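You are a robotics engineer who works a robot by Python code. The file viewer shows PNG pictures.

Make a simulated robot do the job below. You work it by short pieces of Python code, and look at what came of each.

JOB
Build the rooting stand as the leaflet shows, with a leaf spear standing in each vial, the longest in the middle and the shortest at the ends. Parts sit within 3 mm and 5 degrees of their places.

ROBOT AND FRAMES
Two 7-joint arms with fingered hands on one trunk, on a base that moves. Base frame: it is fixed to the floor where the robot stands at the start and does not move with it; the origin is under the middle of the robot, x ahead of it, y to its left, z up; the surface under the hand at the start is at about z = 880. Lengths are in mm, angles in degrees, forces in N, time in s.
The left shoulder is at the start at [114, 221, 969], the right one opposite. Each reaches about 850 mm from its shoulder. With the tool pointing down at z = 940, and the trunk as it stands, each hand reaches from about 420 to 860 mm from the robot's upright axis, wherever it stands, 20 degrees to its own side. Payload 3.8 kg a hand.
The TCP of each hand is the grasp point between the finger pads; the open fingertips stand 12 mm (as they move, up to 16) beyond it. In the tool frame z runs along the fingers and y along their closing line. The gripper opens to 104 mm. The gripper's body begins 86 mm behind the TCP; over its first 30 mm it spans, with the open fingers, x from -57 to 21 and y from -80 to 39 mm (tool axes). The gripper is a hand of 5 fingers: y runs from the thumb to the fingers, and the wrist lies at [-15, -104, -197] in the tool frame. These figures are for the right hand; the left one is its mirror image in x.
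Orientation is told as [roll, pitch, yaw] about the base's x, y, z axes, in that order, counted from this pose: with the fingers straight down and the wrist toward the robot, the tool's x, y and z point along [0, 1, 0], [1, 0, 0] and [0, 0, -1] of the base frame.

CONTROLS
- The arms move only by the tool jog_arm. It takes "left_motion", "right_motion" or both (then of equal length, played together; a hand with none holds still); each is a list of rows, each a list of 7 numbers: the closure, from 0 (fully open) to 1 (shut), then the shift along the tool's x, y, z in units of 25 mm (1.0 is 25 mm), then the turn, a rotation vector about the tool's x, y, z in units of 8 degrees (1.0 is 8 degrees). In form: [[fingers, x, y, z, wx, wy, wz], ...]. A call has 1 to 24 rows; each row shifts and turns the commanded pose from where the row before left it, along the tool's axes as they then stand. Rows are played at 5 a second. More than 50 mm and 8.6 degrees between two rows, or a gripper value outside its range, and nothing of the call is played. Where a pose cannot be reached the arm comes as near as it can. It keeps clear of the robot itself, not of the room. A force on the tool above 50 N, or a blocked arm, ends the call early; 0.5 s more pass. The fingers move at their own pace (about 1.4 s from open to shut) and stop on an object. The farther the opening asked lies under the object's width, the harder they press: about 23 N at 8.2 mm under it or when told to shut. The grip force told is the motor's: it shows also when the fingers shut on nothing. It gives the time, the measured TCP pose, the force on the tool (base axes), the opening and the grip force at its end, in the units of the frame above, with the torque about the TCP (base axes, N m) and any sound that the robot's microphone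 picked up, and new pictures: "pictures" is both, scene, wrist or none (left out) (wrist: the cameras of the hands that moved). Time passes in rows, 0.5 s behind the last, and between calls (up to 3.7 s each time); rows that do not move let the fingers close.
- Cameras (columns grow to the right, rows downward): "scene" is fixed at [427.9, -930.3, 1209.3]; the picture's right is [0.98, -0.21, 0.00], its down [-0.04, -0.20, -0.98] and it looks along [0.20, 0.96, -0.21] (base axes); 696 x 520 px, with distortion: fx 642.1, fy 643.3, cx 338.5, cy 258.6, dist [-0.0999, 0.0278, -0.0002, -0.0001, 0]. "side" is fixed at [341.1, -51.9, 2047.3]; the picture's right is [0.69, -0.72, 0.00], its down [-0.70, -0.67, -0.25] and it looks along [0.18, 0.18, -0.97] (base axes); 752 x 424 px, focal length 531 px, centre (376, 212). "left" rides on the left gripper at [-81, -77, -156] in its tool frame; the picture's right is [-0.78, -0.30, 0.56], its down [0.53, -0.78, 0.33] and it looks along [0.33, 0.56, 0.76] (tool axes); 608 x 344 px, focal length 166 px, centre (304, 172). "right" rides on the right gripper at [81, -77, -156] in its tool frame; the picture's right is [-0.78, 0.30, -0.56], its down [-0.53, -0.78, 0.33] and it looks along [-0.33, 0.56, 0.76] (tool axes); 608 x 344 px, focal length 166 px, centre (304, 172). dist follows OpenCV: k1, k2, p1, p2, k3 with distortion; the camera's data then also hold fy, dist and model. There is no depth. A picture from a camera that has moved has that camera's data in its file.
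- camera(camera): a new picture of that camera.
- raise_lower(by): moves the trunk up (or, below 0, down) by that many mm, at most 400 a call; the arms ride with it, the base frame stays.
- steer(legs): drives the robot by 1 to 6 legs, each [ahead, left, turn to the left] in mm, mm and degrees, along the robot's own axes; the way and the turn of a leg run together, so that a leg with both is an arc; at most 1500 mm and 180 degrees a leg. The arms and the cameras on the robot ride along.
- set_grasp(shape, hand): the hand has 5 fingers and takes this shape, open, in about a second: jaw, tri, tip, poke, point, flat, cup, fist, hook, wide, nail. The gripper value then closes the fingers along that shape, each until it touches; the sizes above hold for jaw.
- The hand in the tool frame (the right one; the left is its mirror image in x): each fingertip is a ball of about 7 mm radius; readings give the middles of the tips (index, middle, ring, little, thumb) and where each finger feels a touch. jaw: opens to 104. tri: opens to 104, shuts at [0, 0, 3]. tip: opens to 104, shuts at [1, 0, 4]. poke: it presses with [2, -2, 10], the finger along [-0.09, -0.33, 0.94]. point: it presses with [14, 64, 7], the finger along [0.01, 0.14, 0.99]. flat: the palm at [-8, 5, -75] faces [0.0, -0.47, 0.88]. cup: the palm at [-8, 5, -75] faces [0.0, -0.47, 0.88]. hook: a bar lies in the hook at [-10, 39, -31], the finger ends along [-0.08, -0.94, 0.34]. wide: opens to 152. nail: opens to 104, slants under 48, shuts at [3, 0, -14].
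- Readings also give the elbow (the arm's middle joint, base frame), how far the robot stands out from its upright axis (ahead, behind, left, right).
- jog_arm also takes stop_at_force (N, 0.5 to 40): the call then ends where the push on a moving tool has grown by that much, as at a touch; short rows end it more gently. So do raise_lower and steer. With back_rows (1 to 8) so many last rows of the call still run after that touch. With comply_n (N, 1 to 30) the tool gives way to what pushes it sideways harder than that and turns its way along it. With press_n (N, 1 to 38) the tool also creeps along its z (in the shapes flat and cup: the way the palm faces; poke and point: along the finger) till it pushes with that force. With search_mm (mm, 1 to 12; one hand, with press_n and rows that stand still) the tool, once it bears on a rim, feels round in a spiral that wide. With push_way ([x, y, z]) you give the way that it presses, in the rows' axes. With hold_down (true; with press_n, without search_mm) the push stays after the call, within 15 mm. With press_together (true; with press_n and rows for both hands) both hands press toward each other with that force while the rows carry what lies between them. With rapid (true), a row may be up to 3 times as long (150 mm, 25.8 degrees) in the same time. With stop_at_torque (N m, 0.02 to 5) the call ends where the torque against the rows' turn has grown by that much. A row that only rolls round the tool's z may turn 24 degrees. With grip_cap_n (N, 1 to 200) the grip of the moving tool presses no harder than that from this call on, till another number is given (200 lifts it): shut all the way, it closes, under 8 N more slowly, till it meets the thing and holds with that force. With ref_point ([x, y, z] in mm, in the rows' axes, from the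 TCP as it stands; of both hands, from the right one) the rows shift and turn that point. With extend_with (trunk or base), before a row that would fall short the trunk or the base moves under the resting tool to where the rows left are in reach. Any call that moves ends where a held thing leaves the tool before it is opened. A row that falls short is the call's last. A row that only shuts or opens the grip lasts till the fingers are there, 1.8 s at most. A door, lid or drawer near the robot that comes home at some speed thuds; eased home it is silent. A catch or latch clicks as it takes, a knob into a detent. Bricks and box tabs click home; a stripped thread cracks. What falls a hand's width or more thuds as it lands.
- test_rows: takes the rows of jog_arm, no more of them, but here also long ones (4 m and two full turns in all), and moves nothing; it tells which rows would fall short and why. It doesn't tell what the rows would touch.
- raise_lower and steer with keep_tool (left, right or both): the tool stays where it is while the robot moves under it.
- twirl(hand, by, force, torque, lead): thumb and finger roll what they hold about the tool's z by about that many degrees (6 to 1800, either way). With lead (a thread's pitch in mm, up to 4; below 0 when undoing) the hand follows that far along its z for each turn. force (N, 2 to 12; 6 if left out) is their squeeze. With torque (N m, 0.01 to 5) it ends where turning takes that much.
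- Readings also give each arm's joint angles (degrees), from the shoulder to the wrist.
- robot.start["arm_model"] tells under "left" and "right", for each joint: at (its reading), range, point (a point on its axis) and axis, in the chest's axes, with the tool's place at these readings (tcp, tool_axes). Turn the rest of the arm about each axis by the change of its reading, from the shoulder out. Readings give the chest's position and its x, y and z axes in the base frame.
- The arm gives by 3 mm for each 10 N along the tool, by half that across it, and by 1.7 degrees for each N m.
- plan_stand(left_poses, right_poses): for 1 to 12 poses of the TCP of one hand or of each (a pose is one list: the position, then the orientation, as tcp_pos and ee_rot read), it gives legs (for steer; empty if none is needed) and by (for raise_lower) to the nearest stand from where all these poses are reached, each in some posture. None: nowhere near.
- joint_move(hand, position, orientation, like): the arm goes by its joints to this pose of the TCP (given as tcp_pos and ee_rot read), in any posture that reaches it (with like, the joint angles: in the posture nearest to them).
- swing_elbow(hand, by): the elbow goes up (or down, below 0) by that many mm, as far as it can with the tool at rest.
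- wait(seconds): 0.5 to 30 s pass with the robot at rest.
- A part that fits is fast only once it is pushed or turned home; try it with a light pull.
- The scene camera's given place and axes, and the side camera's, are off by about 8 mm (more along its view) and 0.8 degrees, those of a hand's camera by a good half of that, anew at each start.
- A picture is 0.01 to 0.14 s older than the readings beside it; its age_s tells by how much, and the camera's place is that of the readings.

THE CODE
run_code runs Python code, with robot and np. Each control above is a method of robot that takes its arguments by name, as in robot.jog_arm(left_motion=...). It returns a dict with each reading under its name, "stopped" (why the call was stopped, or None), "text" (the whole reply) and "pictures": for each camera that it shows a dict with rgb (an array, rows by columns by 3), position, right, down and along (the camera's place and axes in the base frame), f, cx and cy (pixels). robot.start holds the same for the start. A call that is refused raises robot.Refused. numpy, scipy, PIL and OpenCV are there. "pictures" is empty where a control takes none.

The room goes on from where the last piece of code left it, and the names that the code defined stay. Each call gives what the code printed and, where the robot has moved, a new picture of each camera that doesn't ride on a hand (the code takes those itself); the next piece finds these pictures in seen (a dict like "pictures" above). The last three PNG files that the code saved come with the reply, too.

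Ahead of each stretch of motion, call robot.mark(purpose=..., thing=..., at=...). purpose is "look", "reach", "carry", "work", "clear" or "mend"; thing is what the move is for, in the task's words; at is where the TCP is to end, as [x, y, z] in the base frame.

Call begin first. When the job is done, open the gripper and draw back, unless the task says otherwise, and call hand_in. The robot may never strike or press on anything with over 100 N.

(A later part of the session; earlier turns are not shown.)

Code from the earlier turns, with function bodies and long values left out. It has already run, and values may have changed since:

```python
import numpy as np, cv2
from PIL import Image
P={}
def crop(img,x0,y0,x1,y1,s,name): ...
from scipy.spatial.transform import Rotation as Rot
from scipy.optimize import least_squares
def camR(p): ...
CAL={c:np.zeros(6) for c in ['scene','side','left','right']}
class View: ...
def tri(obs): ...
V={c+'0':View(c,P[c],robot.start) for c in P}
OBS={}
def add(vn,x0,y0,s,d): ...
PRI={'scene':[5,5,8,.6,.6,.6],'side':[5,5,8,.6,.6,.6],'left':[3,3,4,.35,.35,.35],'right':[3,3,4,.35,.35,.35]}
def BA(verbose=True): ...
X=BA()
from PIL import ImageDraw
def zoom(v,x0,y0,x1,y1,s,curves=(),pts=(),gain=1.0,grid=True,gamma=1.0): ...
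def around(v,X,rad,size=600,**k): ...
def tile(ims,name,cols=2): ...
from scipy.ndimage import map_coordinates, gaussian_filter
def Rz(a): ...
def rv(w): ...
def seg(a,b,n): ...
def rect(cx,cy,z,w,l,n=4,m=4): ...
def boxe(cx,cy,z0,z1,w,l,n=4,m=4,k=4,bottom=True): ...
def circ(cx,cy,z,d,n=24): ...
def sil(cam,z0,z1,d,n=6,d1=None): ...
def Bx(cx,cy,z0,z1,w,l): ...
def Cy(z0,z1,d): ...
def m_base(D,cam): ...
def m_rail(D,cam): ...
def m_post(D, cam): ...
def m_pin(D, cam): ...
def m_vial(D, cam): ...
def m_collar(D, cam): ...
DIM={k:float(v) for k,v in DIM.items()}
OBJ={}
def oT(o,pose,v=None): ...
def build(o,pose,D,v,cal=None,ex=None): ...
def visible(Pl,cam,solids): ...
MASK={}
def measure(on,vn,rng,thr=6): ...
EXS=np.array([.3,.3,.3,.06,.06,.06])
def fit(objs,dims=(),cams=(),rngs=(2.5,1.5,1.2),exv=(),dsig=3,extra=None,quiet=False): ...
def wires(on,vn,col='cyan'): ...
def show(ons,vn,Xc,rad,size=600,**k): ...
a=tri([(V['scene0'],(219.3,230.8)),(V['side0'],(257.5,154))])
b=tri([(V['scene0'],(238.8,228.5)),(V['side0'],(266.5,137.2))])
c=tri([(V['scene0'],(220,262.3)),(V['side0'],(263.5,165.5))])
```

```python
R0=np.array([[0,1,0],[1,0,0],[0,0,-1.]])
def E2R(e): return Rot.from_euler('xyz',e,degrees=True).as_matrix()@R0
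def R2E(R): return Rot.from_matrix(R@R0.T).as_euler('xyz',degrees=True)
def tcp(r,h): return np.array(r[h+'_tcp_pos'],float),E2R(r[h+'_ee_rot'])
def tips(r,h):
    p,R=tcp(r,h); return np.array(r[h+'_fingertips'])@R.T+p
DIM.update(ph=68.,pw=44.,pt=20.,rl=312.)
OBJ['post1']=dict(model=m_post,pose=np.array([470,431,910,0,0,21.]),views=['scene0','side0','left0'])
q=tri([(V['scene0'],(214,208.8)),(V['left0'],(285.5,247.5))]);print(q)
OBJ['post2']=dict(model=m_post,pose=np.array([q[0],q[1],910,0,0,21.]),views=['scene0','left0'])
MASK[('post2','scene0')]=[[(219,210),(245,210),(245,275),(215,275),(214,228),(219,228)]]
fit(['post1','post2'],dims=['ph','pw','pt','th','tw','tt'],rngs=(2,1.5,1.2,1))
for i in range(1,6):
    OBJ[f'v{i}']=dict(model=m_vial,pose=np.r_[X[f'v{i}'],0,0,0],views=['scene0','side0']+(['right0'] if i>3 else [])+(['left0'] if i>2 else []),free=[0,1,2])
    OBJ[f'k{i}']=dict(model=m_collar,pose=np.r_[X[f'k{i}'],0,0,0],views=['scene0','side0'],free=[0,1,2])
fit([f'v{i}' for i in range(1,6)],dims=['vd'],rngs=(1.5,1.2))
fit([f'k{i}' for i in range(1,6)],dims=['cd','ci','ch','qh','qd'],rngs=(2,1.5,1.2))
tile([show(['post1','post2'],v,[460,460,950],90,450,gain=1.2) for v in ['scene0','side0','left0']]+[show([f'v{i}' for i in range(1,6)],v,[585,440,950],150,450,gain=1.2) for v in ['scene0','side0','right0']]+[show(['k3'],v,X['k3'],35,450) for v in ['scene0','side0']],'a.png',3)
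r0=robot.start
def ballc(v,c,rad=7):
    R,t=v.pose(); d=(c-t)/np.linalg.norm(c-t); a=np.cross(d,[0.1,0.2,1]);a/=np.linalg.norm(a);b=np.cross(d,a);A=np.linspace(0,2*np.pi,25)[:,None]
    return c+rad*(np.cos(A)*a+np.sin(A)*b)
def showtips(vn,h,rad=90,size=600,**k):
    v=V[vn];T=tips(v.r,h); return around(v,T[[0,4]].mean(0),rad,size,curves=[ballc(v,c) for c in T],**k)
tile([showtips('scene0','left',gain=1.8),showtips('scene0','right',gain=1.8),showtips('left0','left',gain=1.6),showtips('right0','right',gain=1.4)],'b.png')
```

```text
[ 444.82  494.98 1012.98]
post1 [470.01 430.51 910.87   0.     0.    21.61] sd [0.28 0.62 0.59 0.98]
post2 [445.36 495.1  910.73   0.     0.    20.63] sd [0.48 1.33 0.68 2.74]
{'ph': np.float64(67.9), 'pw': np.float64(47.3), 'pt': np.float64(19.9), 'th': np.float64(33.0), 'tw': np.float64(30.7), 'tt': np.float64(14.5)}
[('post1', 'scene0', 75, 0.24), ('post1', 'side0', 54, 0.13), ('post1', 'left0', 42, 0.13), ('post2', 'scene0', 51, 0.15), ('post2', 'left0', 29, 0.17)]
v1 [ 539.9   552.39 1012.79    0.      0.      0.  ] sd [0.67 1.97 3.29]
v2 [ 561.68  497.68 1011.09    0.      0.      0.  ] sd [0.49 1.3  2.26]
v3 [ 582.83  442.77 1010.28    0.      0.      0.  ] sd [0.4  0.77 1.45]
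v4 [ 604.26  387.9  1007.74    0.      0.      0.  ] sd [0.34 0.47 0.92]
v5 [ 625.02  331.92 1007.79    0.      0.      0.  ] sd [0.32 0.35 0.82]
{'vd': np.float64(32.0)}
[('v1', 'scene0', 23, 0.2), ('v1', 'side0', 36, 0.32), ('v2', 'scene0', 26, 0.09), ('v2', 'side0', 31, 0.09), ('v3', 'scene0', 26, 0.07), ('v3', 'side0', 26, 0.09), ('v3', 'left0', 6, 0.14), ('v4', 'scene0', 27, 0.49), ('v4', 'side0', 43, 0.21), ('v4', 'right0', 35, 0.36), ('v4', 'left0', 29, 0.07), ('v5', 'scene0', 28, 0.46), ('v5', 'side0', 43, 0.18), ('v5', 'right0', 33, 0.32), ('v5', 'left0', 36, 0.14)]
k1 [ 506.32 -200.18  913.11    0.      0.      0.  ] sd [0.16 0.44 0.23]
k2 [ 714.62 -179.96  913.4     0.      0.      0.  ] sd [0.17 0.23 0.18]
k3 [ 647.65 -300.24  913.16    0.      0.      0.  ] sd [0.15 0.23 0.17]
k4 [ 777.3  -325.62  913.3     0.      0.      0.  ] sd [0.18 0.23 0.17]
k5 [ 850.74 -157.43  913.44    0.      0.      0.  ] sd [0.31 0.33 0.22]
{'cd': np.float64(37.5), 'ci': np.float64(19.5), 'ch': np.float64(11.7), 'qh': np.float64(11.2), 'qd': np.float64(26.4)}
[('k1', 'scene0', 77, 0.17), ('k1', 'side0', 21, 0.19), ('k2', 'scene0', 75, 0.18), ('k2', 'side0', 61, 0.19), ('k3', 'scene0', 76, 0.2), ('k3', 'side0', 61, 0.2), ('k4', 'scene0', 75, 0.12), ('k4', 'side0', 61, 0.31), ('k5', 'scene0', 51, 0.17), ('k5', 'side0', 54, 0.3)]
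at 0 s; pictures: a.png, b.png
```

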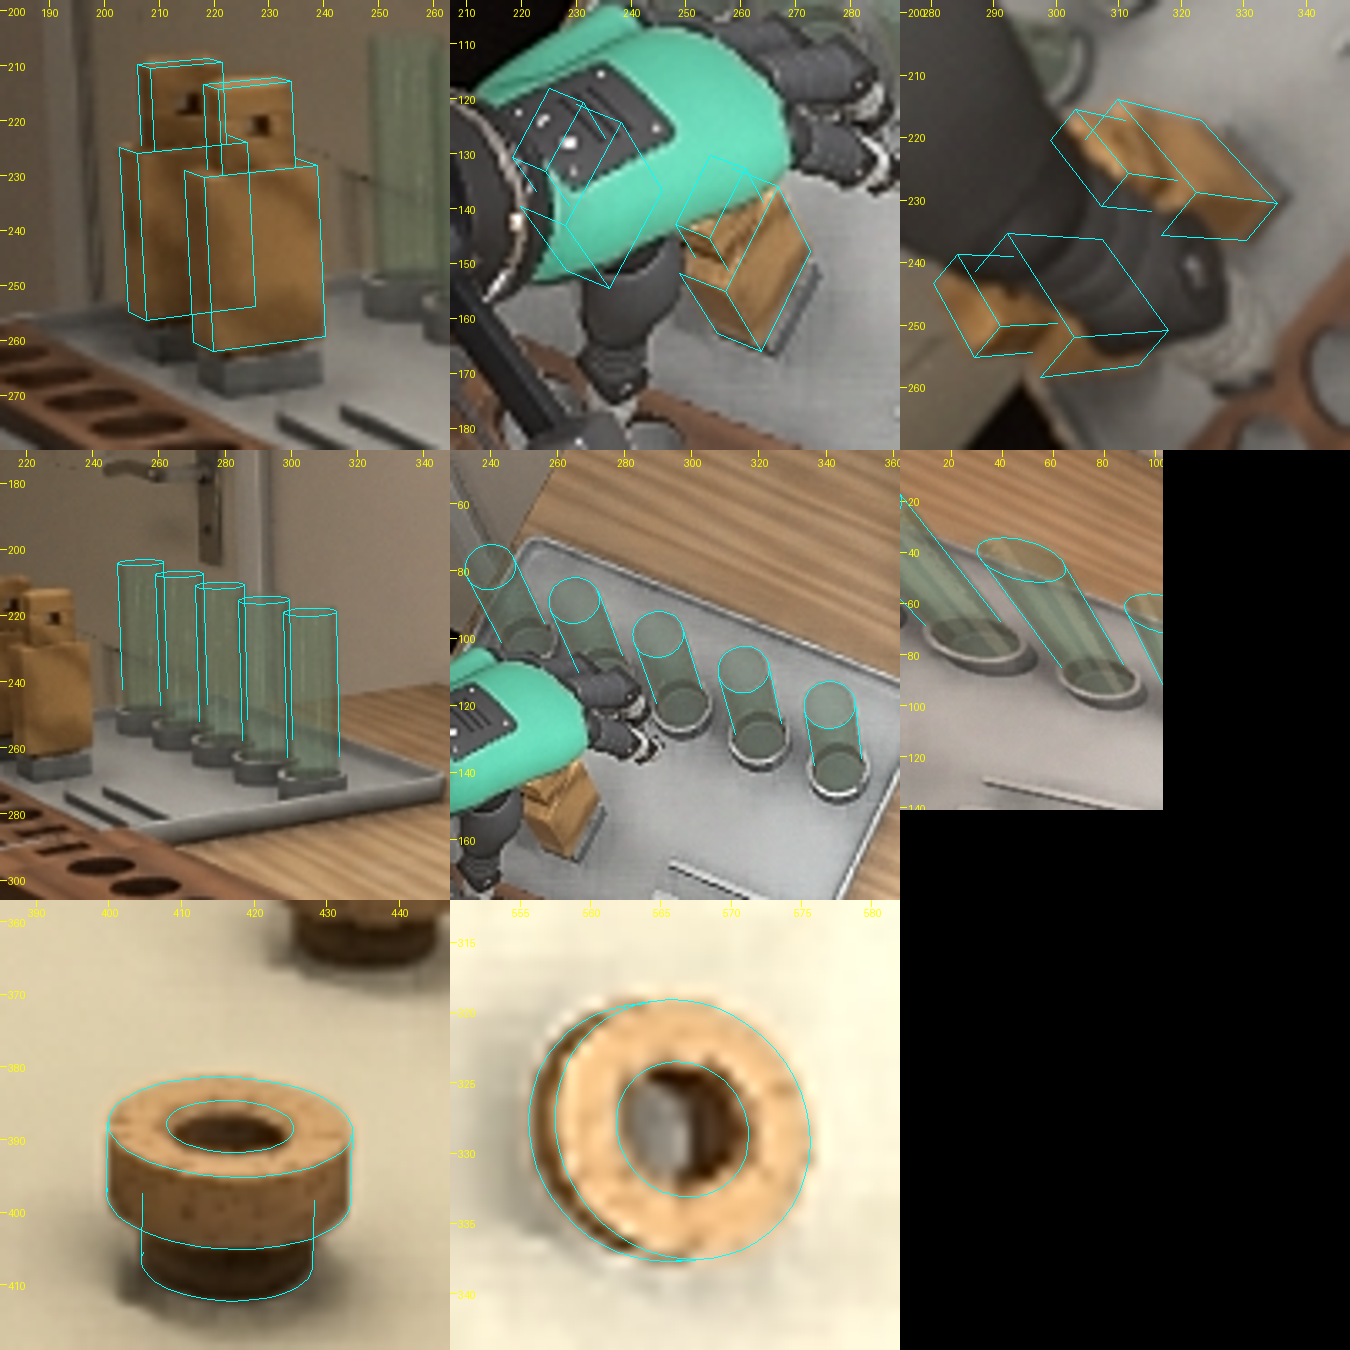

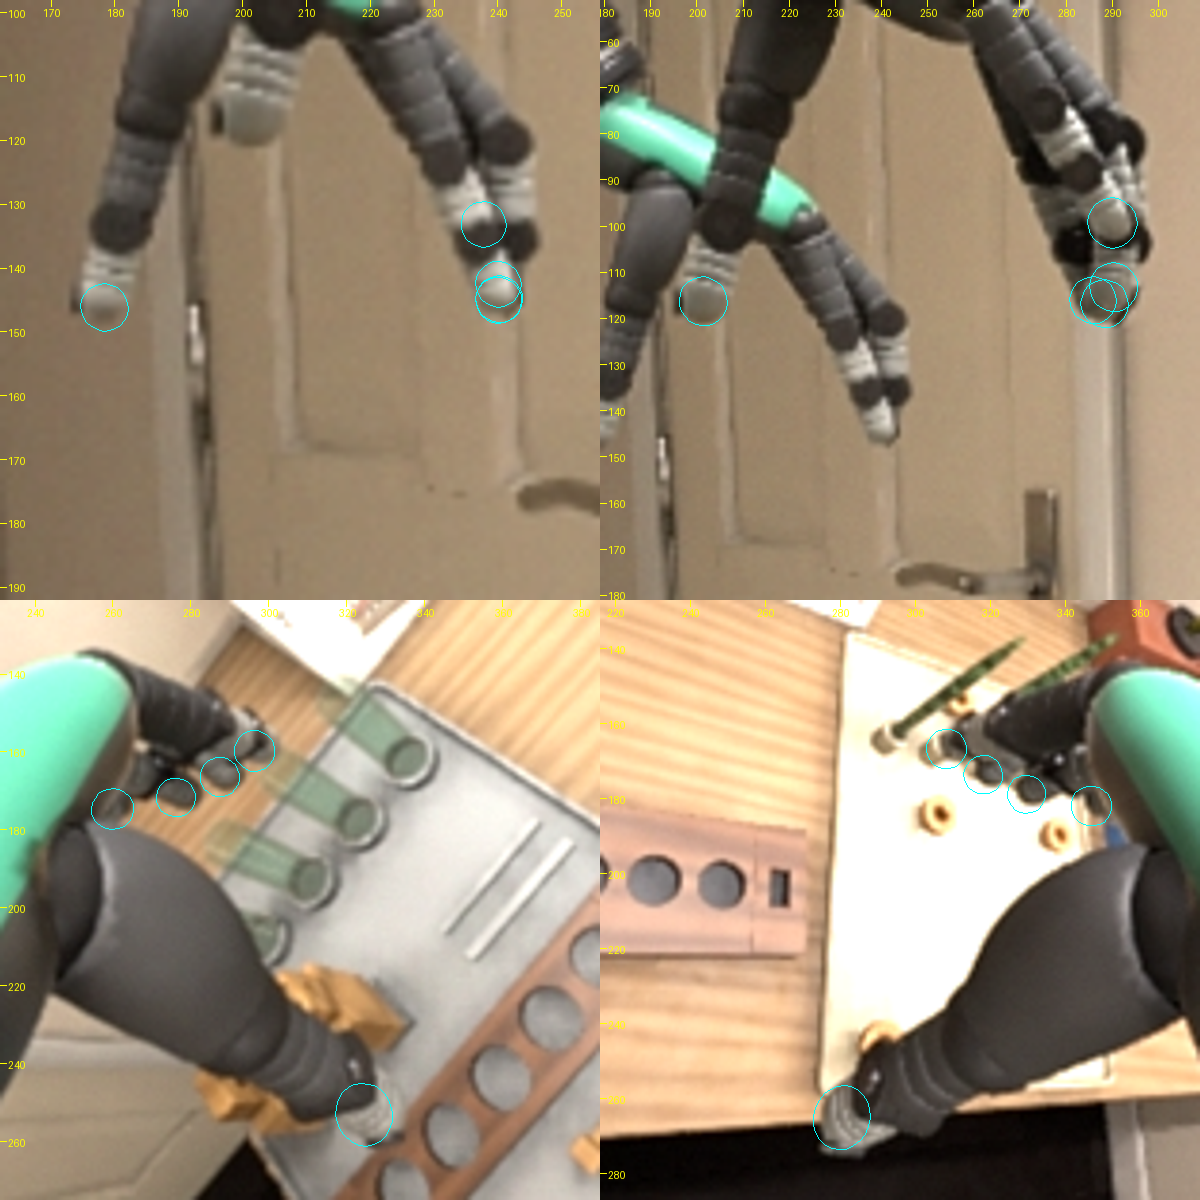

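```python
AM=robot.start['arm_model']
def chest(r): return np.array(r['chest position'],float),np.array(r['chest axes'],float).T
def fk(h,q,ch,full=False):
    m=AM[h]; R=np.eye(3);t=np.zeros(3); pts=[];axs=[]
    for i in range(7):
        a=np.array(m['axis'][i]);a=a/np.linalg.norm(a);p=np.array(m['point'][i])
        pts.append(R@p+t);axs.append(R@a)
        Ri=Rot.from_rotvec(a*np.radians(q[i]-m['at'][i])).as_matrix(); t=R@(p-Ri@p)+t; R=R@Ri
    cp,cR=ch; P_=cR@(R@np.array(m['tcp'])+t)+cp; R_=cR@R@np.array(m['tool_axes']).T
    if full: return P_,R_,np.array(pts)@cR.T+cp,np.array(axs)@cR.T
    return P_,R_
def ik(h,p,R,ch,q0,reg=0.02):
    rg=np.array(AM[h]['range']); mid=rg.mean(1);half=(rg[:,1]-rg[:,0])/2
    def f(q):
        a,B=fk(h,q,ch); return np.r_[a-p,3*np.degrees(Rot.from_matrix(B@R.T).as_rotvec()),reg*100*((q-mid)/half)**3]
    s=least_squares(f,np.clip(q0,rg[:,0]+.1,rg[:,1]-.1),bounds=(rg[:,0],rg[:,1]),max_nfev=60)
    return s.x,np.linalg.norm(s.fun[:6])
for h in ['left','right']: print(fk(h,r0[h+'_joint angles'],chest(r0),True)[2], fk(h,r0[h+'_joint angles'],chest(r0))[0])
Lp=[[470,430,970,0,0,-68.4],[445,495,970,0,0,-69],[578,-72,970,0,0,-65.6],[465,178,970,0,0,-65.6],[405,375,907,0,0,22],[521,53,1040,0,0,24.4],[355,348,906,0,0,24],[257,447,906,0,0,-3.6],[590,-100,1005,0,0,-155.6],[540,552,1040,0,0,20],[560,-32,1130,0,0,10]]
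Rp=[[506,-200,915,0,0,10],[715,-180,915,0,0,10],[777,-325,915,0,0,20],[482,138,1030,0,0,24],[521,53,1235,0,0,24],[839,-308,1090,0,0,20],[780,-155,1235,0,0,20]]
print(robot.plan_stand(left_poses=Lp)['text'])
print(robot.plan_stand(right_poses=Rp)['text'])
print(robot.plan_stand(left_poses=Lp,right_poses=Rp)['text'])
for p in Lp:
    out=[]
    for dz,pit in[(0,21.6),(150,21.6),(250,15)]:
        ch=(chest(r0)[0]+[0,0,dz],Rot.from_euler('y',pit,degrees=True).as_matrix())
        q,e=ik('left',np.array(p[:3]),E2R(p[3:]),ch,np.array(r0['left_joint angles'])); out.append((np.round(q).astype(int).tolist(),round(e,1)))
    print(p,out)
```

```text
[[ 113.28  151.7   969.76]
 [ 113.28  220.7   969.76]
 [ 137.46  300.6   996.31]
 [ 205.31  475.42 1082.9 ]
 [ 252.58  452.88 1178.51]
 [ 333.81  349.61 1358.74]
 [ 366.98  349.61 1314.84]] [ 438.35  334.67 1161.57]
[[ 113.25 -152.5   969.7 ]
 [ 113.25 -221.5   969.71]
 [ 172.57 -244.91 1029.84]
 [ 308.32 -273.03 1182.92]
 [ 344.88 -212.32 1265.89]
 [ 380.72  -47.53 1411.75]
 [ 413.81  -47.51 1367.8 ]] [ 484.95  -32.46 1214.42]
legs: [[75.0, -75.0, 0.0], [0.0, 0.0, -15.0]]
by: 0.0
legs: [[150.0, -75.0, 0.0], [0.0, 0.0, 15.0]]
by: 300.0
legs: None
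by: None
[470, 430, 970, 0, 0, -68.4] [([113, 83, -57, 85, 122, -104, -53], np.float64(0.0)), ([86, 95, -58, 96, 127, -81, -68], np.float64(0.0)), ([73, 95, -70, 96, 128, -67, -78], np.float64(0.0))]
[445, 495, 970, 0, 0, -69] [([114, 86, -57, 76, 120, -112, -62], np.float64(0.0)), ([88, 98, -62, 87, 129, -87, -78], np.float64(0.0)), ([81, 97, -78, 87, 132, -74, -88], np.float64(0.0))]
[578, -72, 970, 0, 0, -65.6] [([121, 18, -69, 80, 96, -78, -1], np.float64(0.0)), ([104, 23, -73, 91, 83, -67, 0], np.float64(0.0)), ([84, 23, -74, 91, 72, -61, -2], np.float64(0.0))]
[465, 178, 970, 0, 0, -65.6] [([113, 68, -56, 115, 115, -85, -11], np.float64(0.0)), ([83, 76, -51, 127, 103, -68, -18], np.float64(0.0)), ([53, 75, -45, 127, 91, -57, -23], np.float64(0.0))]
[405, 375, 907, 0, 0, 22] [([90, 117, -42, 141, 90, -77, 53], np.float64(0.0)), ([81, 117, -67, 144, 64, -57, 64], np.float64(13.5)), ([51, 110, -71, 142, 27, -48, 91], np.float64(0.0))]
[521, 53, 1040, 0, 0, 24.4] [([152, 27, -90, 98, 91, -106, 91], np.float64(0.0)), ([140, 31, -97, 115, 80, -97, 105], np.float64(0.0)), ([123, 30, -105, 120, 67, -92, 114], np.float64(0.0))]
[355, 348, 906, 0, 0, 24] [([95, 119, -39, 144, 99, -84, 54], np.float64(20.4)), ([84, 119, -67, 144, 77, -61, 57], np.float64(49.9)), ([47, 113, -71, 144, 32, -43, 91], np.float64(33.0))]
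[257, 447, 906, 0, 0, -3.6] [([135, 144, -67, 137, 110, -92, -7], np.float64(0.1)), ([107, 147, -90, 138, 102, -58, -17], np.float64(33.3)), ([70, 143, -106, 138, 116, -9, -43], np.float64(0.1))]
[590, -100, 1005, 0, 0, -155.6] [([137, -18, -106, 12, 154, -115, -110], np.float64(44.2)), ([118, -21, -70, 11, 107, -113, -114], np.float64(19.1)), ([101, -21, -73, 11, 102, -106, -119], np.float64(14.7))]
[540, 552, 1040, 0, 0, 20] [([127, 76, -59, 77, 71, -99, 14], np.float64(0.0)), ([58, 98, -23, 95, 84, -69, 23], np.float64(0.0)), ([61, 100, -50, 99, 80, -52, 28], np.float64(0.0))]
[560, -32, 1130, 0, 0, 10] [([153, 6, -83, 64, 88, -104, 66], np.float64(0.0)), ([142, 16, -89, 92, 82, -96, 83], np.float64(0.0)), ([128, 18, -96, 102, 75, -89, 93], np.float64(0.0))]
at 0 s; pictures: scene, side
```

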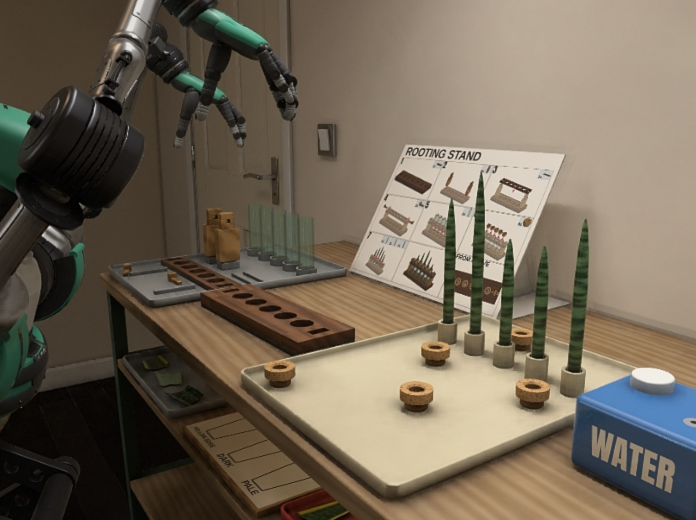

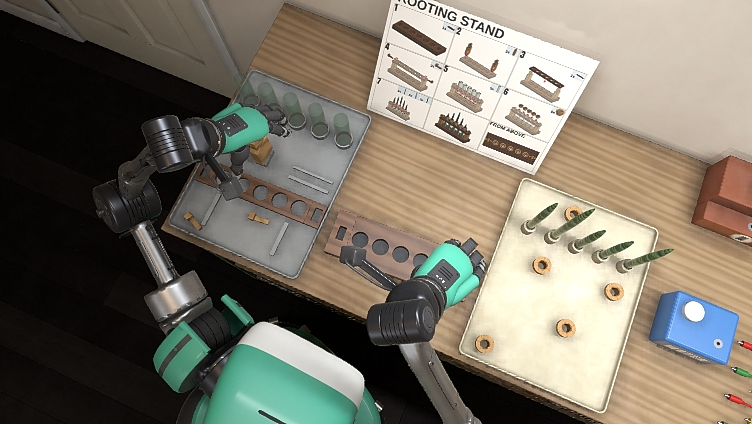

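```python
BY=21.0
def uw(p): p=np.asarray(p,float); return p@Rz(BY)
def wd(u,w,z): return Rz(BY)@np.array([u,w,z],float)
for uv in [(162,229),(300,290),(440,352),(590,419)]: print('edge',uw(V['side0'].onz(uv,887)))
for uv in [(0,286),(150,273),(270,266)]: print('edge r',uw(V['right0'].onz(uv,887)))
for uv in [(285,3),(560,118),(700,160)]: print('back',uw(V['side0'].onz(uv,887)))
e=tri([(V['left0'],(512,306)),(V['right0'],(93,325))]); print('estop',e)
e1=tri([(V['left0'],(564,235)),(V['right0'],(199,302))]); e2=tri([(V['left0'],(471,316)),(V['right0'],(83,287))]); print(e1,e2)
for z in [150,300,400]:
    print(z,[np.round(V['right0'].onz(uv,z)[:2]).tolist() for uv in [(35,340),(70,300),(100,286),(130,281),(165,287),(195,305),(206,330)]])
for k in ['k1','k2','k3','k4','k5','t1','t2','t3','t4','t5','lBR','lTR','lBL','b1','b5','v1','v5','pA','pB']: print(k,uw(X[k]))
tile([zoom(V['right0'],0,250,250,344,5,gamma=.6),zoom(V['left0'],420,200,608,344,5,gamma=.6)],'a.png',1)
zoom(V['scene0'],0,250,360,520,3.5,gamma=.55).save('b.png')
```

```text
edge [352.99 373.48 887.  ]
edge [351.84  33.83 887.  ]
edge [ 350.51 -291.44  887.  ]
edge [ 348.13 -620.37  887.  ]
edge r [352.26 101.78 887.  ]
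edge r [355.17 -63.56 887.  ]
edge r [ 351.37 -316.61  887.  ]
back [983.79 374.12 887.  ]
back [ 957.92 -356.14  887.  ]
back [ 985.25 -685.64  887.  ]
estop [ 99.21 141.46 315.64]
[ 216.09 -179.43  177.56] [147.33 258.53 332.55]
150 [[-13.0, 280.0], [108.0, 281.0], [171.0, 230.0], [213.0, 146.0], [226.0, 0.0], [190.0, -175.0], [107.0, -288.0]]
300 [[40.0, 251.0], [146.0, 253.0], [201.0, 208.0], [238.0, 134.0], [249.0, 6.0], [218.0, -148.0], [145.0, -246.0]]
400 [[75.0, 233.0], [171.0, 234.0], [221.0, 193.0], [254.0, 126.0], [265.0, 10.0], [236.0, -129.0], [170.0, -219.0]]
k1 [ 401.34 -367.51  912.  ]
k2 [ 602.46 -424.03  912.65]
k3 [ 497.25 -511.68  912.46]
k4 [ 609.45 -582.06  912.23]
k5 [ 737.24 -451.05  912.75]
t1 [ 672.67 -370.62 1097.82]
t2 [ 672.72 -424.9  1139.02]
t3 [ 673.21 -479.73 1058.14]
t4 [ 672.27 -534.96 1058.37]
t5 [ 672.38 -589.8  1097.88]
lBR [ 798.09 -345.82  893.81]
lTR [ 946.9  -344.65 1147.85]
lBL [798.19  70.03 889.7 ]
b1 [499.88 -44.05 910.81]
b5 [ 511.07 -230.14  910.06]
v1 [ 702.43  322.79 1011.43]
v5 [ 703.52   86.36 1011.25]
pA [455.63 197.34 909.02]
pB [400.96 324.26 910.17]
at 0 s; pictures: a.png, b.png
```

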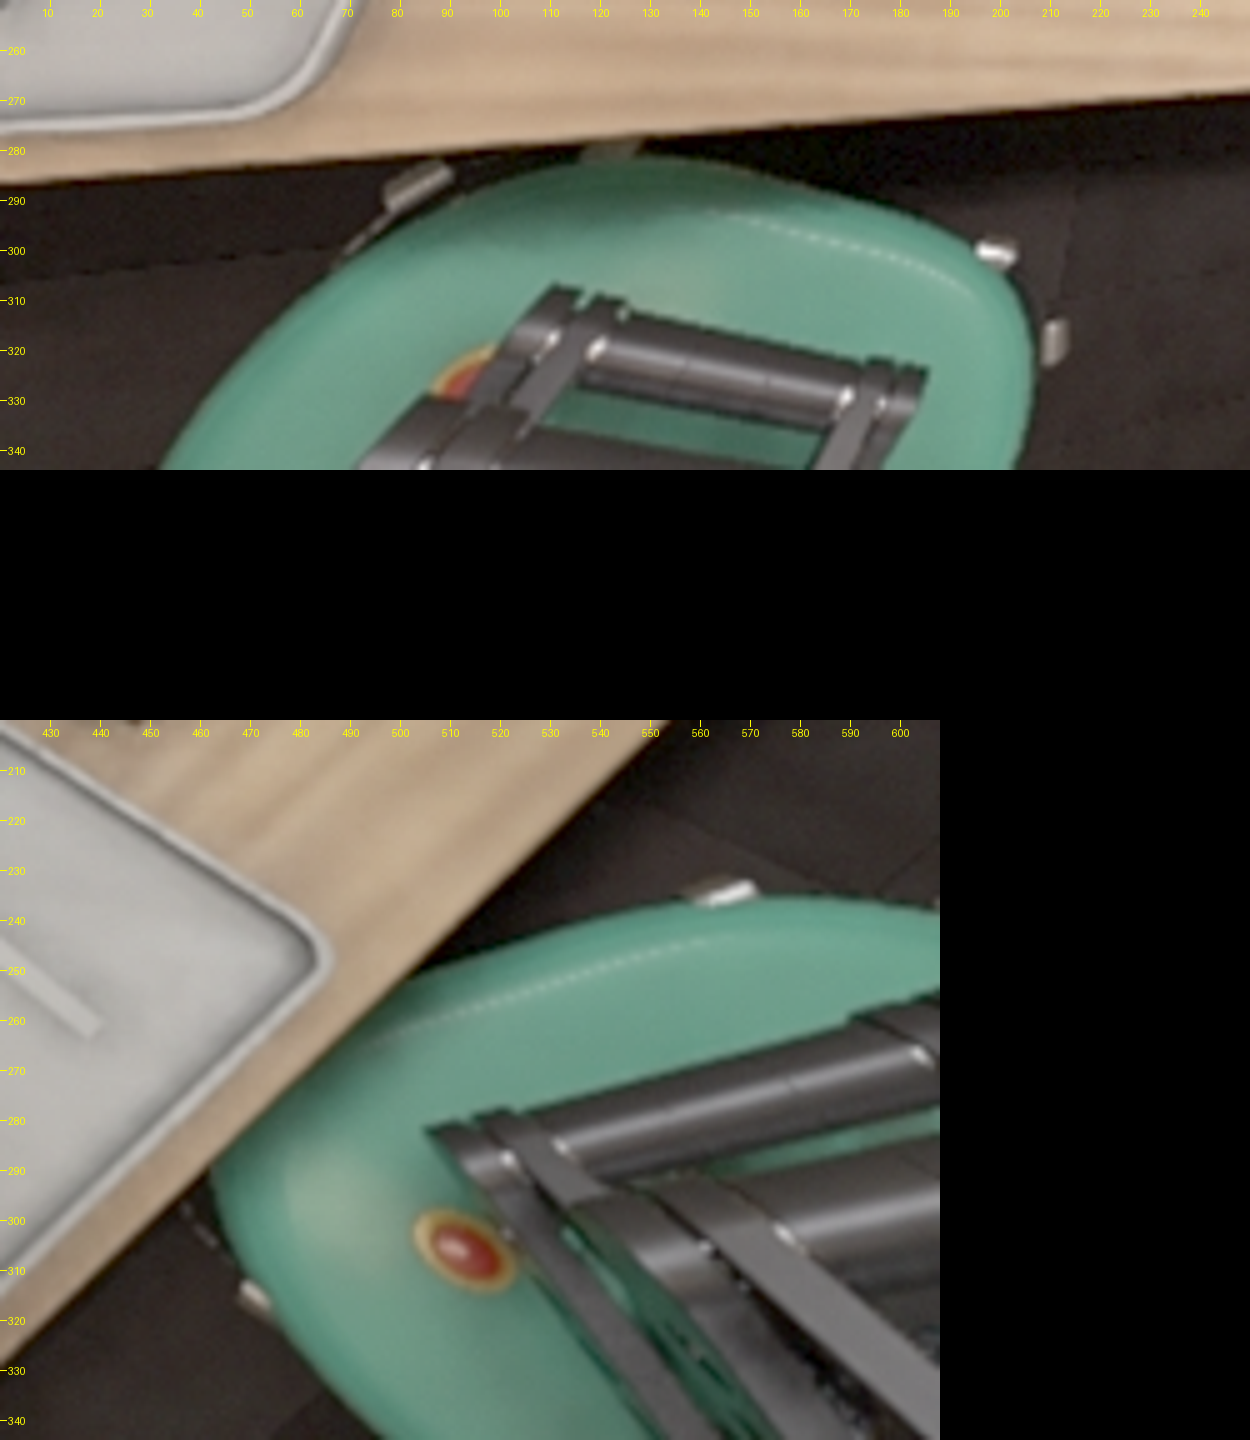

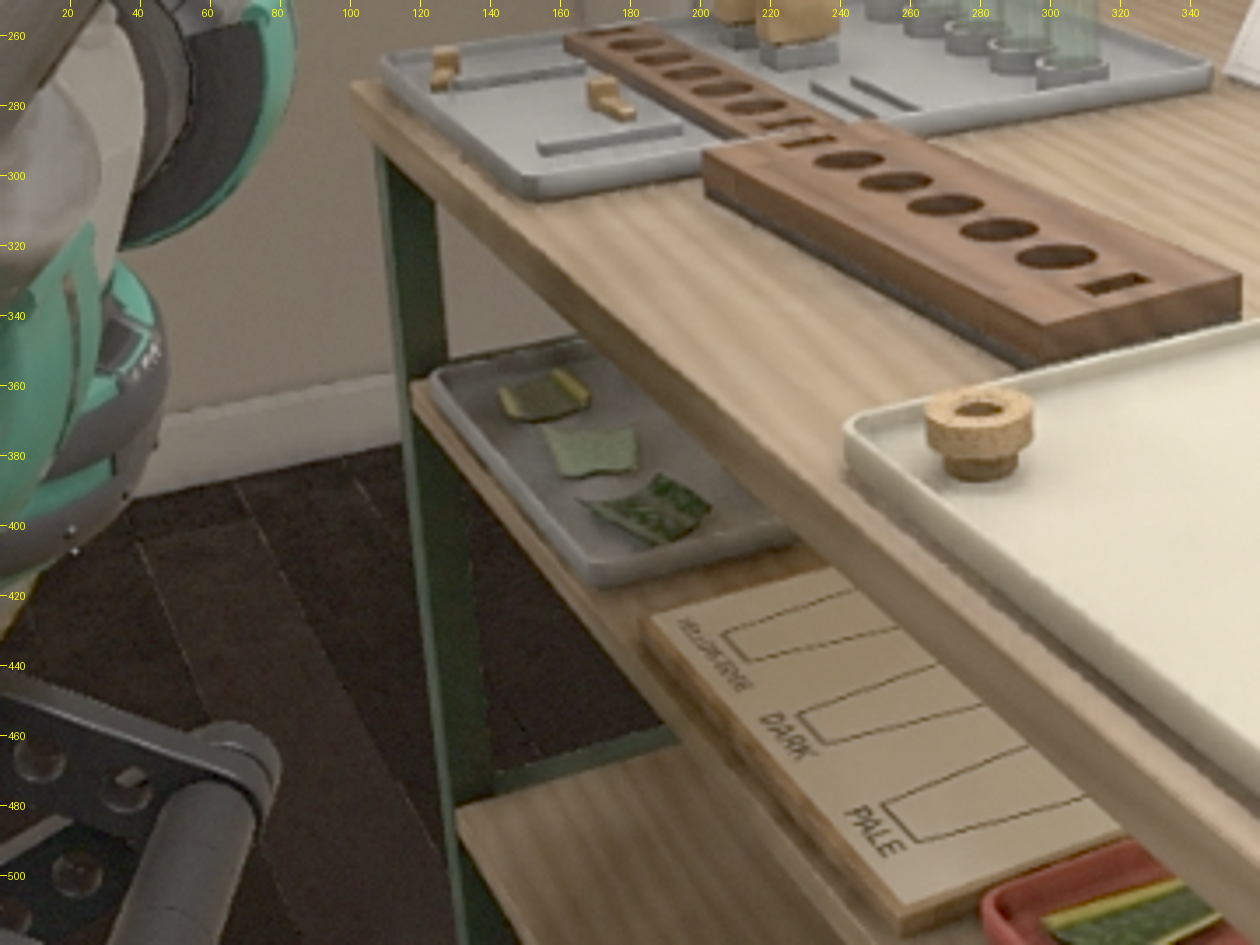

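```python
LOG=[]
def rep(r,hs=('left','right'),more=False):
    global S
    S=r; LOG.append({k:v for k,v in r.items() if k!='pictures'})
    print('t',r.get('clock'),'stopped:',r.get('stopped'))
    for h in hs:
        print(' ',h,r[h+'_tcp_pos'],r[h+'_ee_rot'],'F',r[h+'_ft_force'],'T',r[h+'_ft_torque'],'w',r[h+'_width'],'g',r[h+'_finger_force'],'q',np.round(r[h+'_joint angles']).astype(int).tolist())
        if more: print('   tips',r[h+'_fingertips'])
    known=('clock','left_','right_','trunk travel','robot x','stands out','chest ')
    for l in r['text'].split('\n'):
        if not l.startswith(known) or 'touch' in l or 'mean' in l: print('  >',l)
    return r
robot.mark(purpose='reach',thing='first post',at=[470,430,970])
r=rep(robot.raise_lower(by=320,keep_tool='both'))
print(r['chest position'],r['chest axes'],r['trunk travel left (down, up)'],r['robot x, y, heading'],r['stands out'],r['left_elbow'],r['right_elbow'])
```

```text
t 5.4 stopped: None
  left [439.9, 335.0, 1159.2] [0.0, 0.0, -0.1] F [0.4, 0.2, 0.6] T [0.01, 0.04, 0.01] w 103.7 g 0.1 q [112, 89, -105, 123, 71, -65, 39]
  right [486.9, -33.1, 1213.2] [0.0, 0.1, 0.0] F [-0.1, -0.1, 0.1] T [0.0, -0.02, 0.02] w 103.6 g 0.1 q [107, 33, -94, 107, -111, 81, -104]
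[-26.5, 0.6, 1322.2] [[0.9999, 0.0, -0.0117], [0.0, 1.0, 0.0], [0.0117, 0.0, 0.9999]] [-395.0, 61.0] [3.1, 1.1, 0.2] [562.0, 317.0, 578.0, 415.0] [51.4, 513.7, 1328.2] [264.8, -354.3, 1396.1]
at 5 s; pictures: scene, side
```

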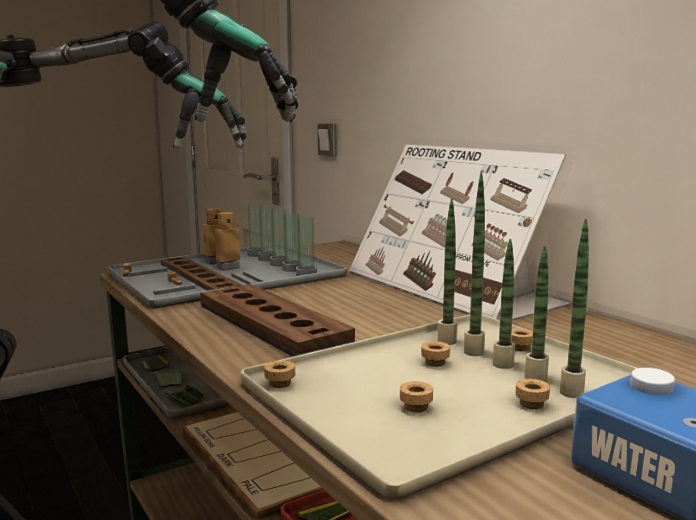

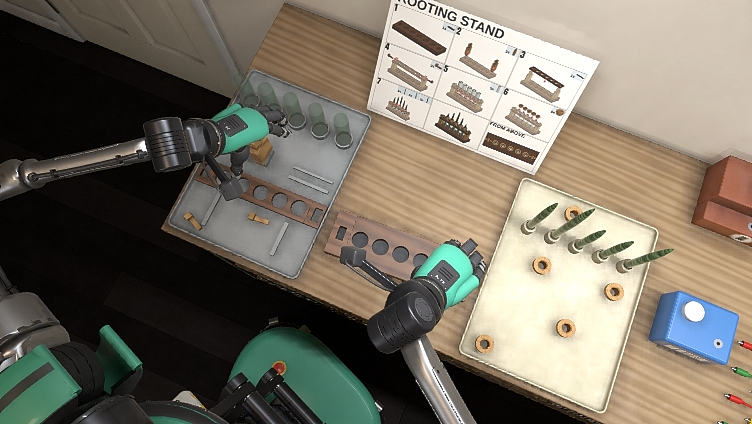

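```python
_A={h:np.array(AM[h]['axis'])/np.linalg.norm(AM[h]['axis'],axis=1)[:,None] for h in AM}
_K={h:[np.array([[0,-a[2],a[1]],[a[2],0,-a[0]],[-a[1],a[0],0]]) for a in _A[h]] for h in AM}
_K2={h:[k@k for k in _K[h]] for h in AM}; _P={h:np.array(AM[h]['point']) for h in AM}; I3=np.eye(3)
RG=np.array(AM['left']['range']); MID=RG.mean(1); HALF=(RG[:,1]-RG[:,0])/2
def fk(h,q,ch,full=False):
    m=AM[h]; R=ch[1];t=ch[0]; pts=np.zeros((7,3));axs=np.zeros((7,3)); d=np.radians(np.asarray(q)-m['at'])
    for i in range(7):
        p=_P[h][i]; pts[i]=R@p+t; axs[i]=R@_A[h][i]
        R=R@(I3+np.sin(d[i])*_K[h][i]+(1-np.cos(d[i]))*_K2[h][i]); t=pts[i]-R@p
    P_=R@m['tcp']+t; R_=R@np.array(m['tool_axes']).T
    return (P_,R_,pts,axs) if full else (P_,R_)
def logR(M):
    v=np.array([M[2,1]-M[1,2],M[0,2]-M[2,0],M[1,0]-M[0,1]])/2; s=np.linalg.norm(v); return v*(np.arctan2(s,(np.trace(M)-1)/2)/max(s,1e-9))
def ik(h,p,R,ch,q0,it=40,k=.25):
    q=np.array(q0,float)
    for i in range(it):
        a,B,pts,ax=fk(h,q,ch,True); e=np.r_[p-a,200*logR(R@B.T)]
        J=np.vstack([np.cross(ax,a-pts).T,200*ax.T])*np.pi/180
        x=(q-MID)/HALF; W=np.diag(1-.97*np.abs(x)**12)
        Ji=W@J.T@np.linalg.inv(J@W@J.T+.05*np.eye(6)); dq=Ji@e
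        if i<it-8: dq+=(np.eye(7)-Ji@J)@(-k*20*x**5)
        dq*=min(1,15/max(abs(dq).max(),1e-9)); q=np.clip(q+dq,RG[:,0],RG[:,1])
    return q,np.linalg.norm(e)
CH0=(np.array([-29.6,-0.5,1322.2]),chest(S)[1])
def chat(x,y,hd,c=None):
    c=c or CH0; return Rz(hd)@c[0]+[x,y,0],Rz(hd)@c[1]
def marg(q): return np.minimum(q-RG[:,0],RG[:,1]-q).min()
qL=np.array(S['left_joint angles'])
for st in [(0,0,0),(40,-60,0),(60,-100,0),(60,-100,-15),(40,-60,-15),(90,-150,-10),(30,0,-15),(60,-100,-30)]:
    ch=chat(*st); o=[]
    for p in Lp:
        q,e=ik('left',np.array(p[:3],float),E2R(p[3:]),ch,qL); o.append(round(marg(q)) if e<1 else -round(e))
    print(st,np.round(uw([st[0],st[1],0])[:2]),o)
```

```text
(0, 0, 0) [0. 0.] [33, 30, 29, 47, 30, 31, 19, 24, -85, 50, 35]
(40, -60, 0) [ 16. -70.] [29, 27, 47, 41, 29, 30, 19, 25, -50, 49, 35]
(60, -100, 0) [  20. -115.] [26, 28, 52, 40, 31, 26, 21, 19, -28, 49, 35]
(60, -100, -15) [  20. -115.] [21, 11, 47, 29, 20, 14, 16, 2, 17, 38, 23]
(40, -60, -15) [ 16. -70.] [26, 20, 49, 29, 22, 21, 13, 25, -10, 40, 29]
(90, -150, -10) [  30. -172.] [14, 12, 43, 32, 20, 10, 17, 5, 19, 37, 17]
(30, 0, -15) [ 28. -11.] [30, 24, 50, 28, 17, 24, 8, 7, -34, 40, 29]
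(60, -100, -30) [  20. -115.] [17, 21, 34, 18, 8, 3, 10, 2, 26, 14, 11]
at 5 s; pictures: none, as the robot has not moved
```

```python
res=[]
for u in [0,15,30]:
  for w in [-110,-140,-170]:
    for hd in [-5,-10,-15]:
        st=(*wd(u,w,0)[:2],hd); ch=chat(*st); o=[];qs=[]
        for p in Lp:
            q,e=ik('left',np.array(p[:3],float),E2R(p[3:]),ch,qL,it=60,k=.1); o.append(round(marg(q)) if e<1 else -round(e)); qs.append(q)
        res.append((min(o),np.round(st).tolist(),o,qs))
res.sort(key=lambda a:-a[0])
for a in res[:8]: print(a[:3])
for p,q in zip(Lp,res[0][3]): print(p,np.round(q))
```

```text
(9, [78.0, -120.0, -5.0], [19, 17, 45, 34, 23, 17, 18, 9, 12, 40, 26])
(6, [64.0, -125.0, -10.0], [16, 14, 45, 34, 19, 16, 16, 6, 15, 36, 24])
(5, [67.0, -92.0, -10.0], [22, 13, 44, 30, 20, 17, 16, 5, 14, 38, 27])
(5, [78.0, -120.0, -10.0], [19, 8, 44, 31, 18, 13, 15, 5, 17, 36, 22])
(5, [89.0, -148.0, -10.0], [15, 17, 43, 32, 18, 10, 15, 5, 19, 34, 18])
(4, [39.0, -103.0, -15.0], [18, 4, 45, 33, 18, 18, 15, 4, 10, 35, 27])
(4, [50.0, -131.0, -15.0], [14, 16, 45, 32, 18, 14, 15, 4, 16, 33, 23])
(3, [53.0, -97.0, -15.0], [20, 10, 44, 30, 17, 15, 14, 3, 16, 36, 25])
[470, 430, 970, 0, 0, -68.4] [  79.   84. -108.   58.  145.  -72. -108.]
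[445, 495, 970, 0, 0, -69] [  62.   78.  -92.   35.  147.  -85. -119.]
[578, -72, 970, 0, 0, -65.6] [  80.   45. -102.   92.   93.  -36.  -18.]
[465, 178, 970, 0, 0, -65.6] [  83.   90. -109.  110.  116.  -40.  -61.]
[405, 375, 907, 0, 0, 22] [  82.  110. -124.  115.   24.  -29.   76.]
[521, 53, 1040, 0, 0, 24.4] [  89.   60. -104.  127.   43.  -85.  103.]
[355, 348, 906, 0, 0, 24] [  83.  118. -129.  124.   13.  -33.   82.]
[257, 447, 906, 0, 0, -3.6] [  94.  138. -128.  103.  117.  -28.  -60.]
[590, -100, 1005, 0, 0, -155.6] [  80.    1.  -92.   22.  117. -103. -128.]
[540, 552, 1040, 0, 0, 20] [  93.   92. -107.   67.   97.  -39.   -1.]
[560, -32, 1130, 0, 0, 10] [ 102.   47. -101.  118.   58.  -82.   90.]
at 5 s; pictures: none, as the robot has not moved
```

```python
from scipy.spatial.transform import Slerp
CL={'left':0.,'right':0.}
def pose(p,e): return (np.array(p,float),E2R(e) if np.ndim(e)==1 else np.array(e))
def dense(W,blend=40):
    # polyline with rounded corners; returns positions and a running waypoint index
    Pn=[W[0][0]];U=[0.]
    for i in range(1,len(W)):
        a,b=W[i-1][0],W[i][0]
        if i<len(W)-1:
            c=W[i+1][0]; l1=np.linalg.norm(b-a)+1e-6;l2=np.linalg.norm(c-b)+1e-6; bl=blend[i-1] if np.ndim(blend) else blend
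            f1=min(.5,bl/l1);f2=min(.5,bl/l2); s0=b+(a-b)*f1;s1=b+(c-b)*f2; p0,u0=Pn[-1],U[-1]
            for t in np.linspace(0,1,21)[1:]: Pn.append(p0+(s0-p0)*t);U.append(u0+(i-f1-u0)*t)
            for t in np.linspace(0,1,21)[1:]: Pn.append((1-t)**2*s0+2*t*(1-t)*b+t*t*s1);U.append((1-t)**2*(i-f1)+2*t*(1-t)*i+t*t*(i+f2))
        else:
            p0,u0=Pn[-1],U[-1]
            for t in np.linspace(0,1,21)[1:]: Pn.append(p0+(b-p0)*t);U.append(u0+(i-u0)*t)
    return np.array(Pn),np.array(U)
def plan(h,W,v=40,w=7.5,n=None,blend=40,start=None,ramp=2.0):
    W=[start or tcp(S,h)]+list(W); Pn,U=dense(W,blend); sl=Slerp(np.arange(len(W)),Rot.from_matrix([x[1] for x in W])); Rs=sl(np.clip(U,0,len(W)-1))
    vv=np.array(v,float)[np.clip(U[1:]-1e-6,0,len(W)-2).astype(int)] if np.ndim(v) else v
    ds=np.maximum(np.linalg.norm(np.diff(Pn,axis=0),axis=1)/vv,np.degrees((Rs[:-1].inv()*Rs[1:]).magnitude())/w)+1e-9; s=np.r_[0,np.cumsum(ds)]
    N=n or max(1,int(np.ceil(s[-1]+min(ramp,s[-1]))))
    k=np.arange(N)+.5; rr=max(min(ramp,N/2),1e-6); sp=np.minimum(1,np.minimum(k,N-k)/rr); t=np.r_[0,np.cumsum(sp)]/sp.sum()*s[-1]
    u=np.interp(t,s,U); Ps=np.c_[[np.interp(t,s,Pn[:,j]) for j in range(3)]].T
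    return Ps,sl(np.clip(u,0,len(W)-1)).as_matrix(),u
def torows(pl,c):
    Ps,Rs,u=pl; rows=[]
    for i in range(len(Ps)-1):
        ci=c(u[i+1]) if callable(c) else c
        rows.append([float(np.clip(ci,0,1))]+(Rs[i].T@(Ps[i+1]-Ps[i])/25).tolist()+(np.degrees(logR(Rs[i].T@Rs[i+1]))/8).tolist())
    return rows
def cw(width): return 1-width/104.
def mk(h,W,c=None,**k):
    return torows(plan(h,W,**k),CL[h] if c is None else c)
def play(left=None,right=None,pictures='none',more=False,**k):
    a={}
    n=max(len(left or []),len(right or []))
    for h,rw in(('left',left),('right',right)):
        if rw: a[h+'_motion']=rw+[[rw[-1][0],0,0,0,0,0,0]]*(n-len(rw)); CL[h]=rw[-1][0]
    for i in range(0,n,24):
        r=robot.jog_arm(**{m:x[i:i+24] for m,x in a.items()},pictures=pictures,**k)
        rep(r,[m[:-7] for m in a],more)
        if r['stopped']: break
    return r
def test(left=None,right=None):
    a={h+'_motion':rw[:24] for h,rw in(('left',left),('right',right)) if rw}
    print([len(x) for x in (left,right) if x],robot.test_rows(**a)['text'])
NV=[0]
def snap(cams=('scene','side','left','right')):
    NV[0]+=1; n=NV[0]
    for c in cams:
        r=robot.camera(camera=c); V[f'{c}{n}']=View(c,r['pictures'][c],r if 'left_tcp_pos' in r else S)
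    print('snap',n); return n
robot.mark(purpose='reach',thing='first post',at=[470,430,985])
r=rep(robot.set_grasp(shape='tri',hand='left'),['left'],True)
p1=OBJ['post1']['pose']
rowsL=mk('left',[pose([p1[0]+2.3,p1[1]+.9,1050],[0,0,p1[5]-90])],c=cw(40))
rowsR=mk('right',[pose([520,-290,1200],[0,0,10])],n=len(rowsL))
test(rowsL,rowsR)
n=snap(('scene','left'))
tile([showtips(f'scene{n}','left',130,gain=1.8),showtips(f'left{n}','left',gain=1.6)],'a.png')
```

```text
t 6.3 stopped: None
  left [439.8, 335.1, 1160.5] [0.0, -0.1, -0.1] F [-0.5, 0.2, 0.3] T [0.0, -0.06, -0.02] w 102.4 g 0.0 q [112, 89, -105, 123, 71, -65, 39]
   tips [[-8.5, 58.6, 3.1], [8.8, 58.5, 3.6], [25.3, -7.1, -52.5], [36.9, -9.0, -55.2], [0.8, -59.0, 2.1]]
[12, 12] every row is in reach
left fingertips at the last pose, as now bent (base frame): [[486.0, 375.0, 1047.0], [502.0, 380.0, 1046.0], [492.0, 447.0, 1103.0], [502.0, 455.0, 1106.0], [450.0, 486.0, 1048.0]]
right fingertips at the last pose, as now bent (base frame): [[576.0, -273.0, 1198.0], [580.0, -290.0, 1197.0], [583.0, -307.0, 1201.0], [584.0, -322.0, 1220.0], [462.0, -300.0, 1199.0]]
snap 1
at 6 s; pictures: scene, side, a.png
```

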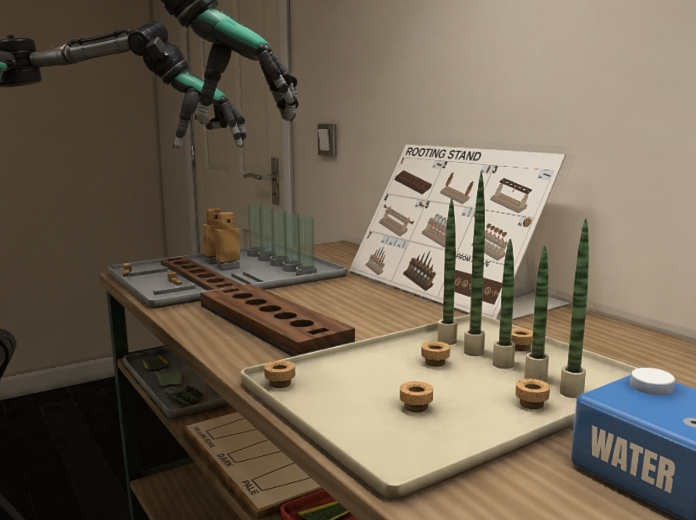

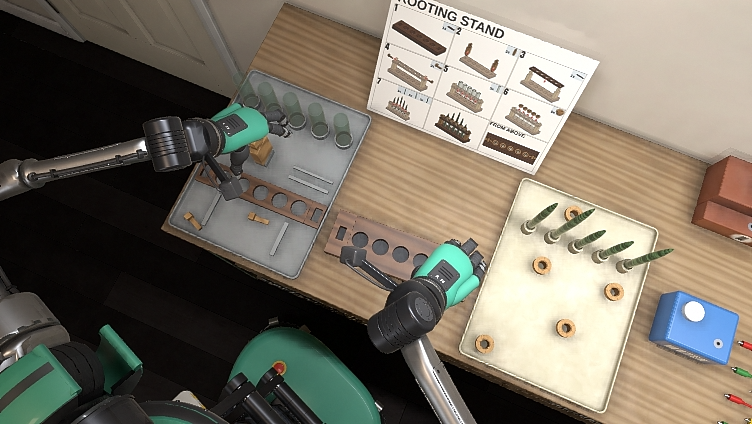

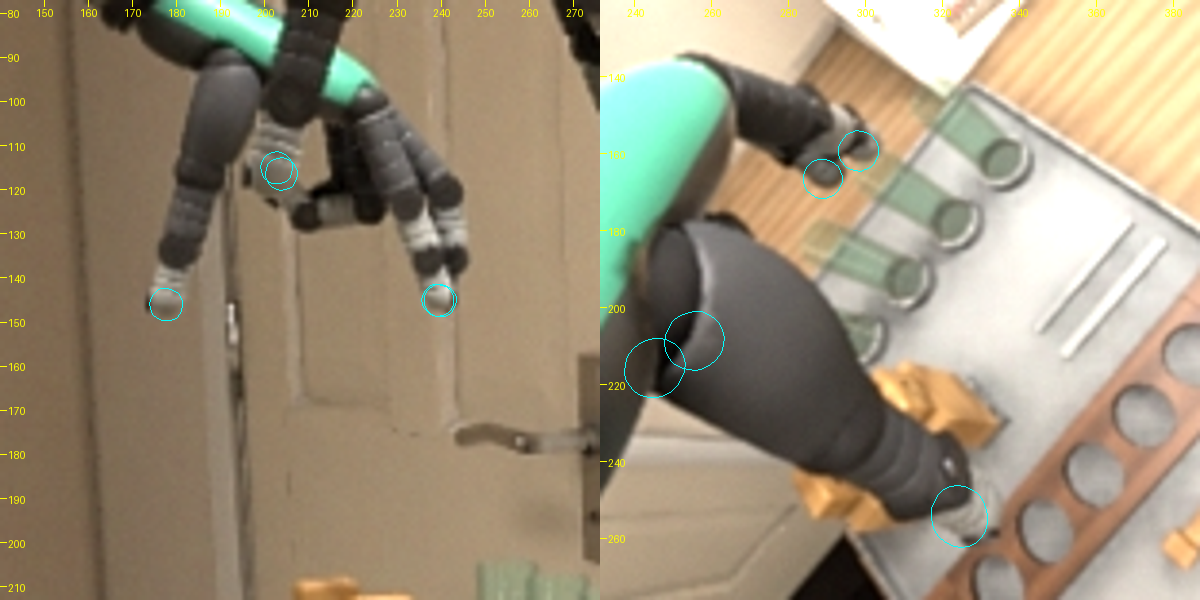

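```python
Rg=Rz(p1[5]); pg=p1[:3]+Rg@[3,0,0]
rowsL=mk('left',[pose([pg[0],pg[1],1040],[0,0,p1[5]-90])],c=lambda u:cw(40)*min(1,u*1.5))
rowsR=mk('right',[pose([520,-290,1200],[0,0,10])],n=len(rowsL))
play(rowsL,rowsR,more=True)
n=snap()
tile([show(['post1','post2'],f'{c}{n}',[465,445,990],110,650,gain=1.3) for c in ['scene','side','left','right']],'a.png')
tile([zoom(V[f'left{n}'],0,0,608,344,2),zoom(V[f'right{n}'],0,0,608,344,2)],'b.png',1)
```

```text
t 9.3 stopped: None
  left [471.8, 431.8, 1040.1] [-0.2, 0.0, -68.5] F [-0.9, 0.7, -0.1] T [-0.06, -0.03, -0.01] w 39.5 g 0.0 q [94, 71, -111, 69, 136, -66, -85]
   tips [[-8.7, 26.8, 3.6], [8.1, 26.5, 4.6], [24.9, -6.6, -55.2], [36.4, -8.5, -62.2], [-0.3, -27.8, 3.1]]
  right [520.8, -289.0, 1200.5] [0.0, -0.2, 9.8] F [-0.5, 0.3, -0.1] T [-0.03, -0.03, -0.01] w 103.6 g 0.1 q [103, 70, -93, 105, -100, 64, -152]
   tips [[6.8, 57.5, 3.2], [-11.0, 58.6, 4.3], [-28.1, 59.1, -0.4], [-43.4, 57.1, -18.3], [-0.3, -58.5, 1.8]]
  > left joints allow a turn about the tool's z of: [100.0, -240.0]
  > right joints allow a turn about the tool's z of: [160.0, -10.0]
snap 2
Traceback (most recent call last):
  File "code14", line 7, in <module>
    tile([show(['post1','post2'],f'{c}{n}',[465,445,990],110,650,gain=1.3) for c in ['scene','side','left','right']],'a.png')
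          ~~~~^^^^^^^^^^^^^^^^^^^^^^^^^^^^^^^^^^^^^^^^^^^^^^^^^^^^^^^^^^^^
  File "code6", line 131, in show
    return around(V[vn],Xc,rad,size,curves=[w for on in ons for w in wires(on,vn)],**k)
  File "code5", line 21, in around
    return zoom(v,u[0]-h,u[1]-h,u[0]+h,u[1]+h,size/(2*h),**k)
  File "code5", line 7, in zoom
    im=Image.fromarray(a).resize((int((x1-x0)*s),int((y1-y0)*s)),Image.BICUBIC); d=ImageDraw.Draw(im)
ValueError: height and width must be > 0
at 9 s; pictures: scene, side
```

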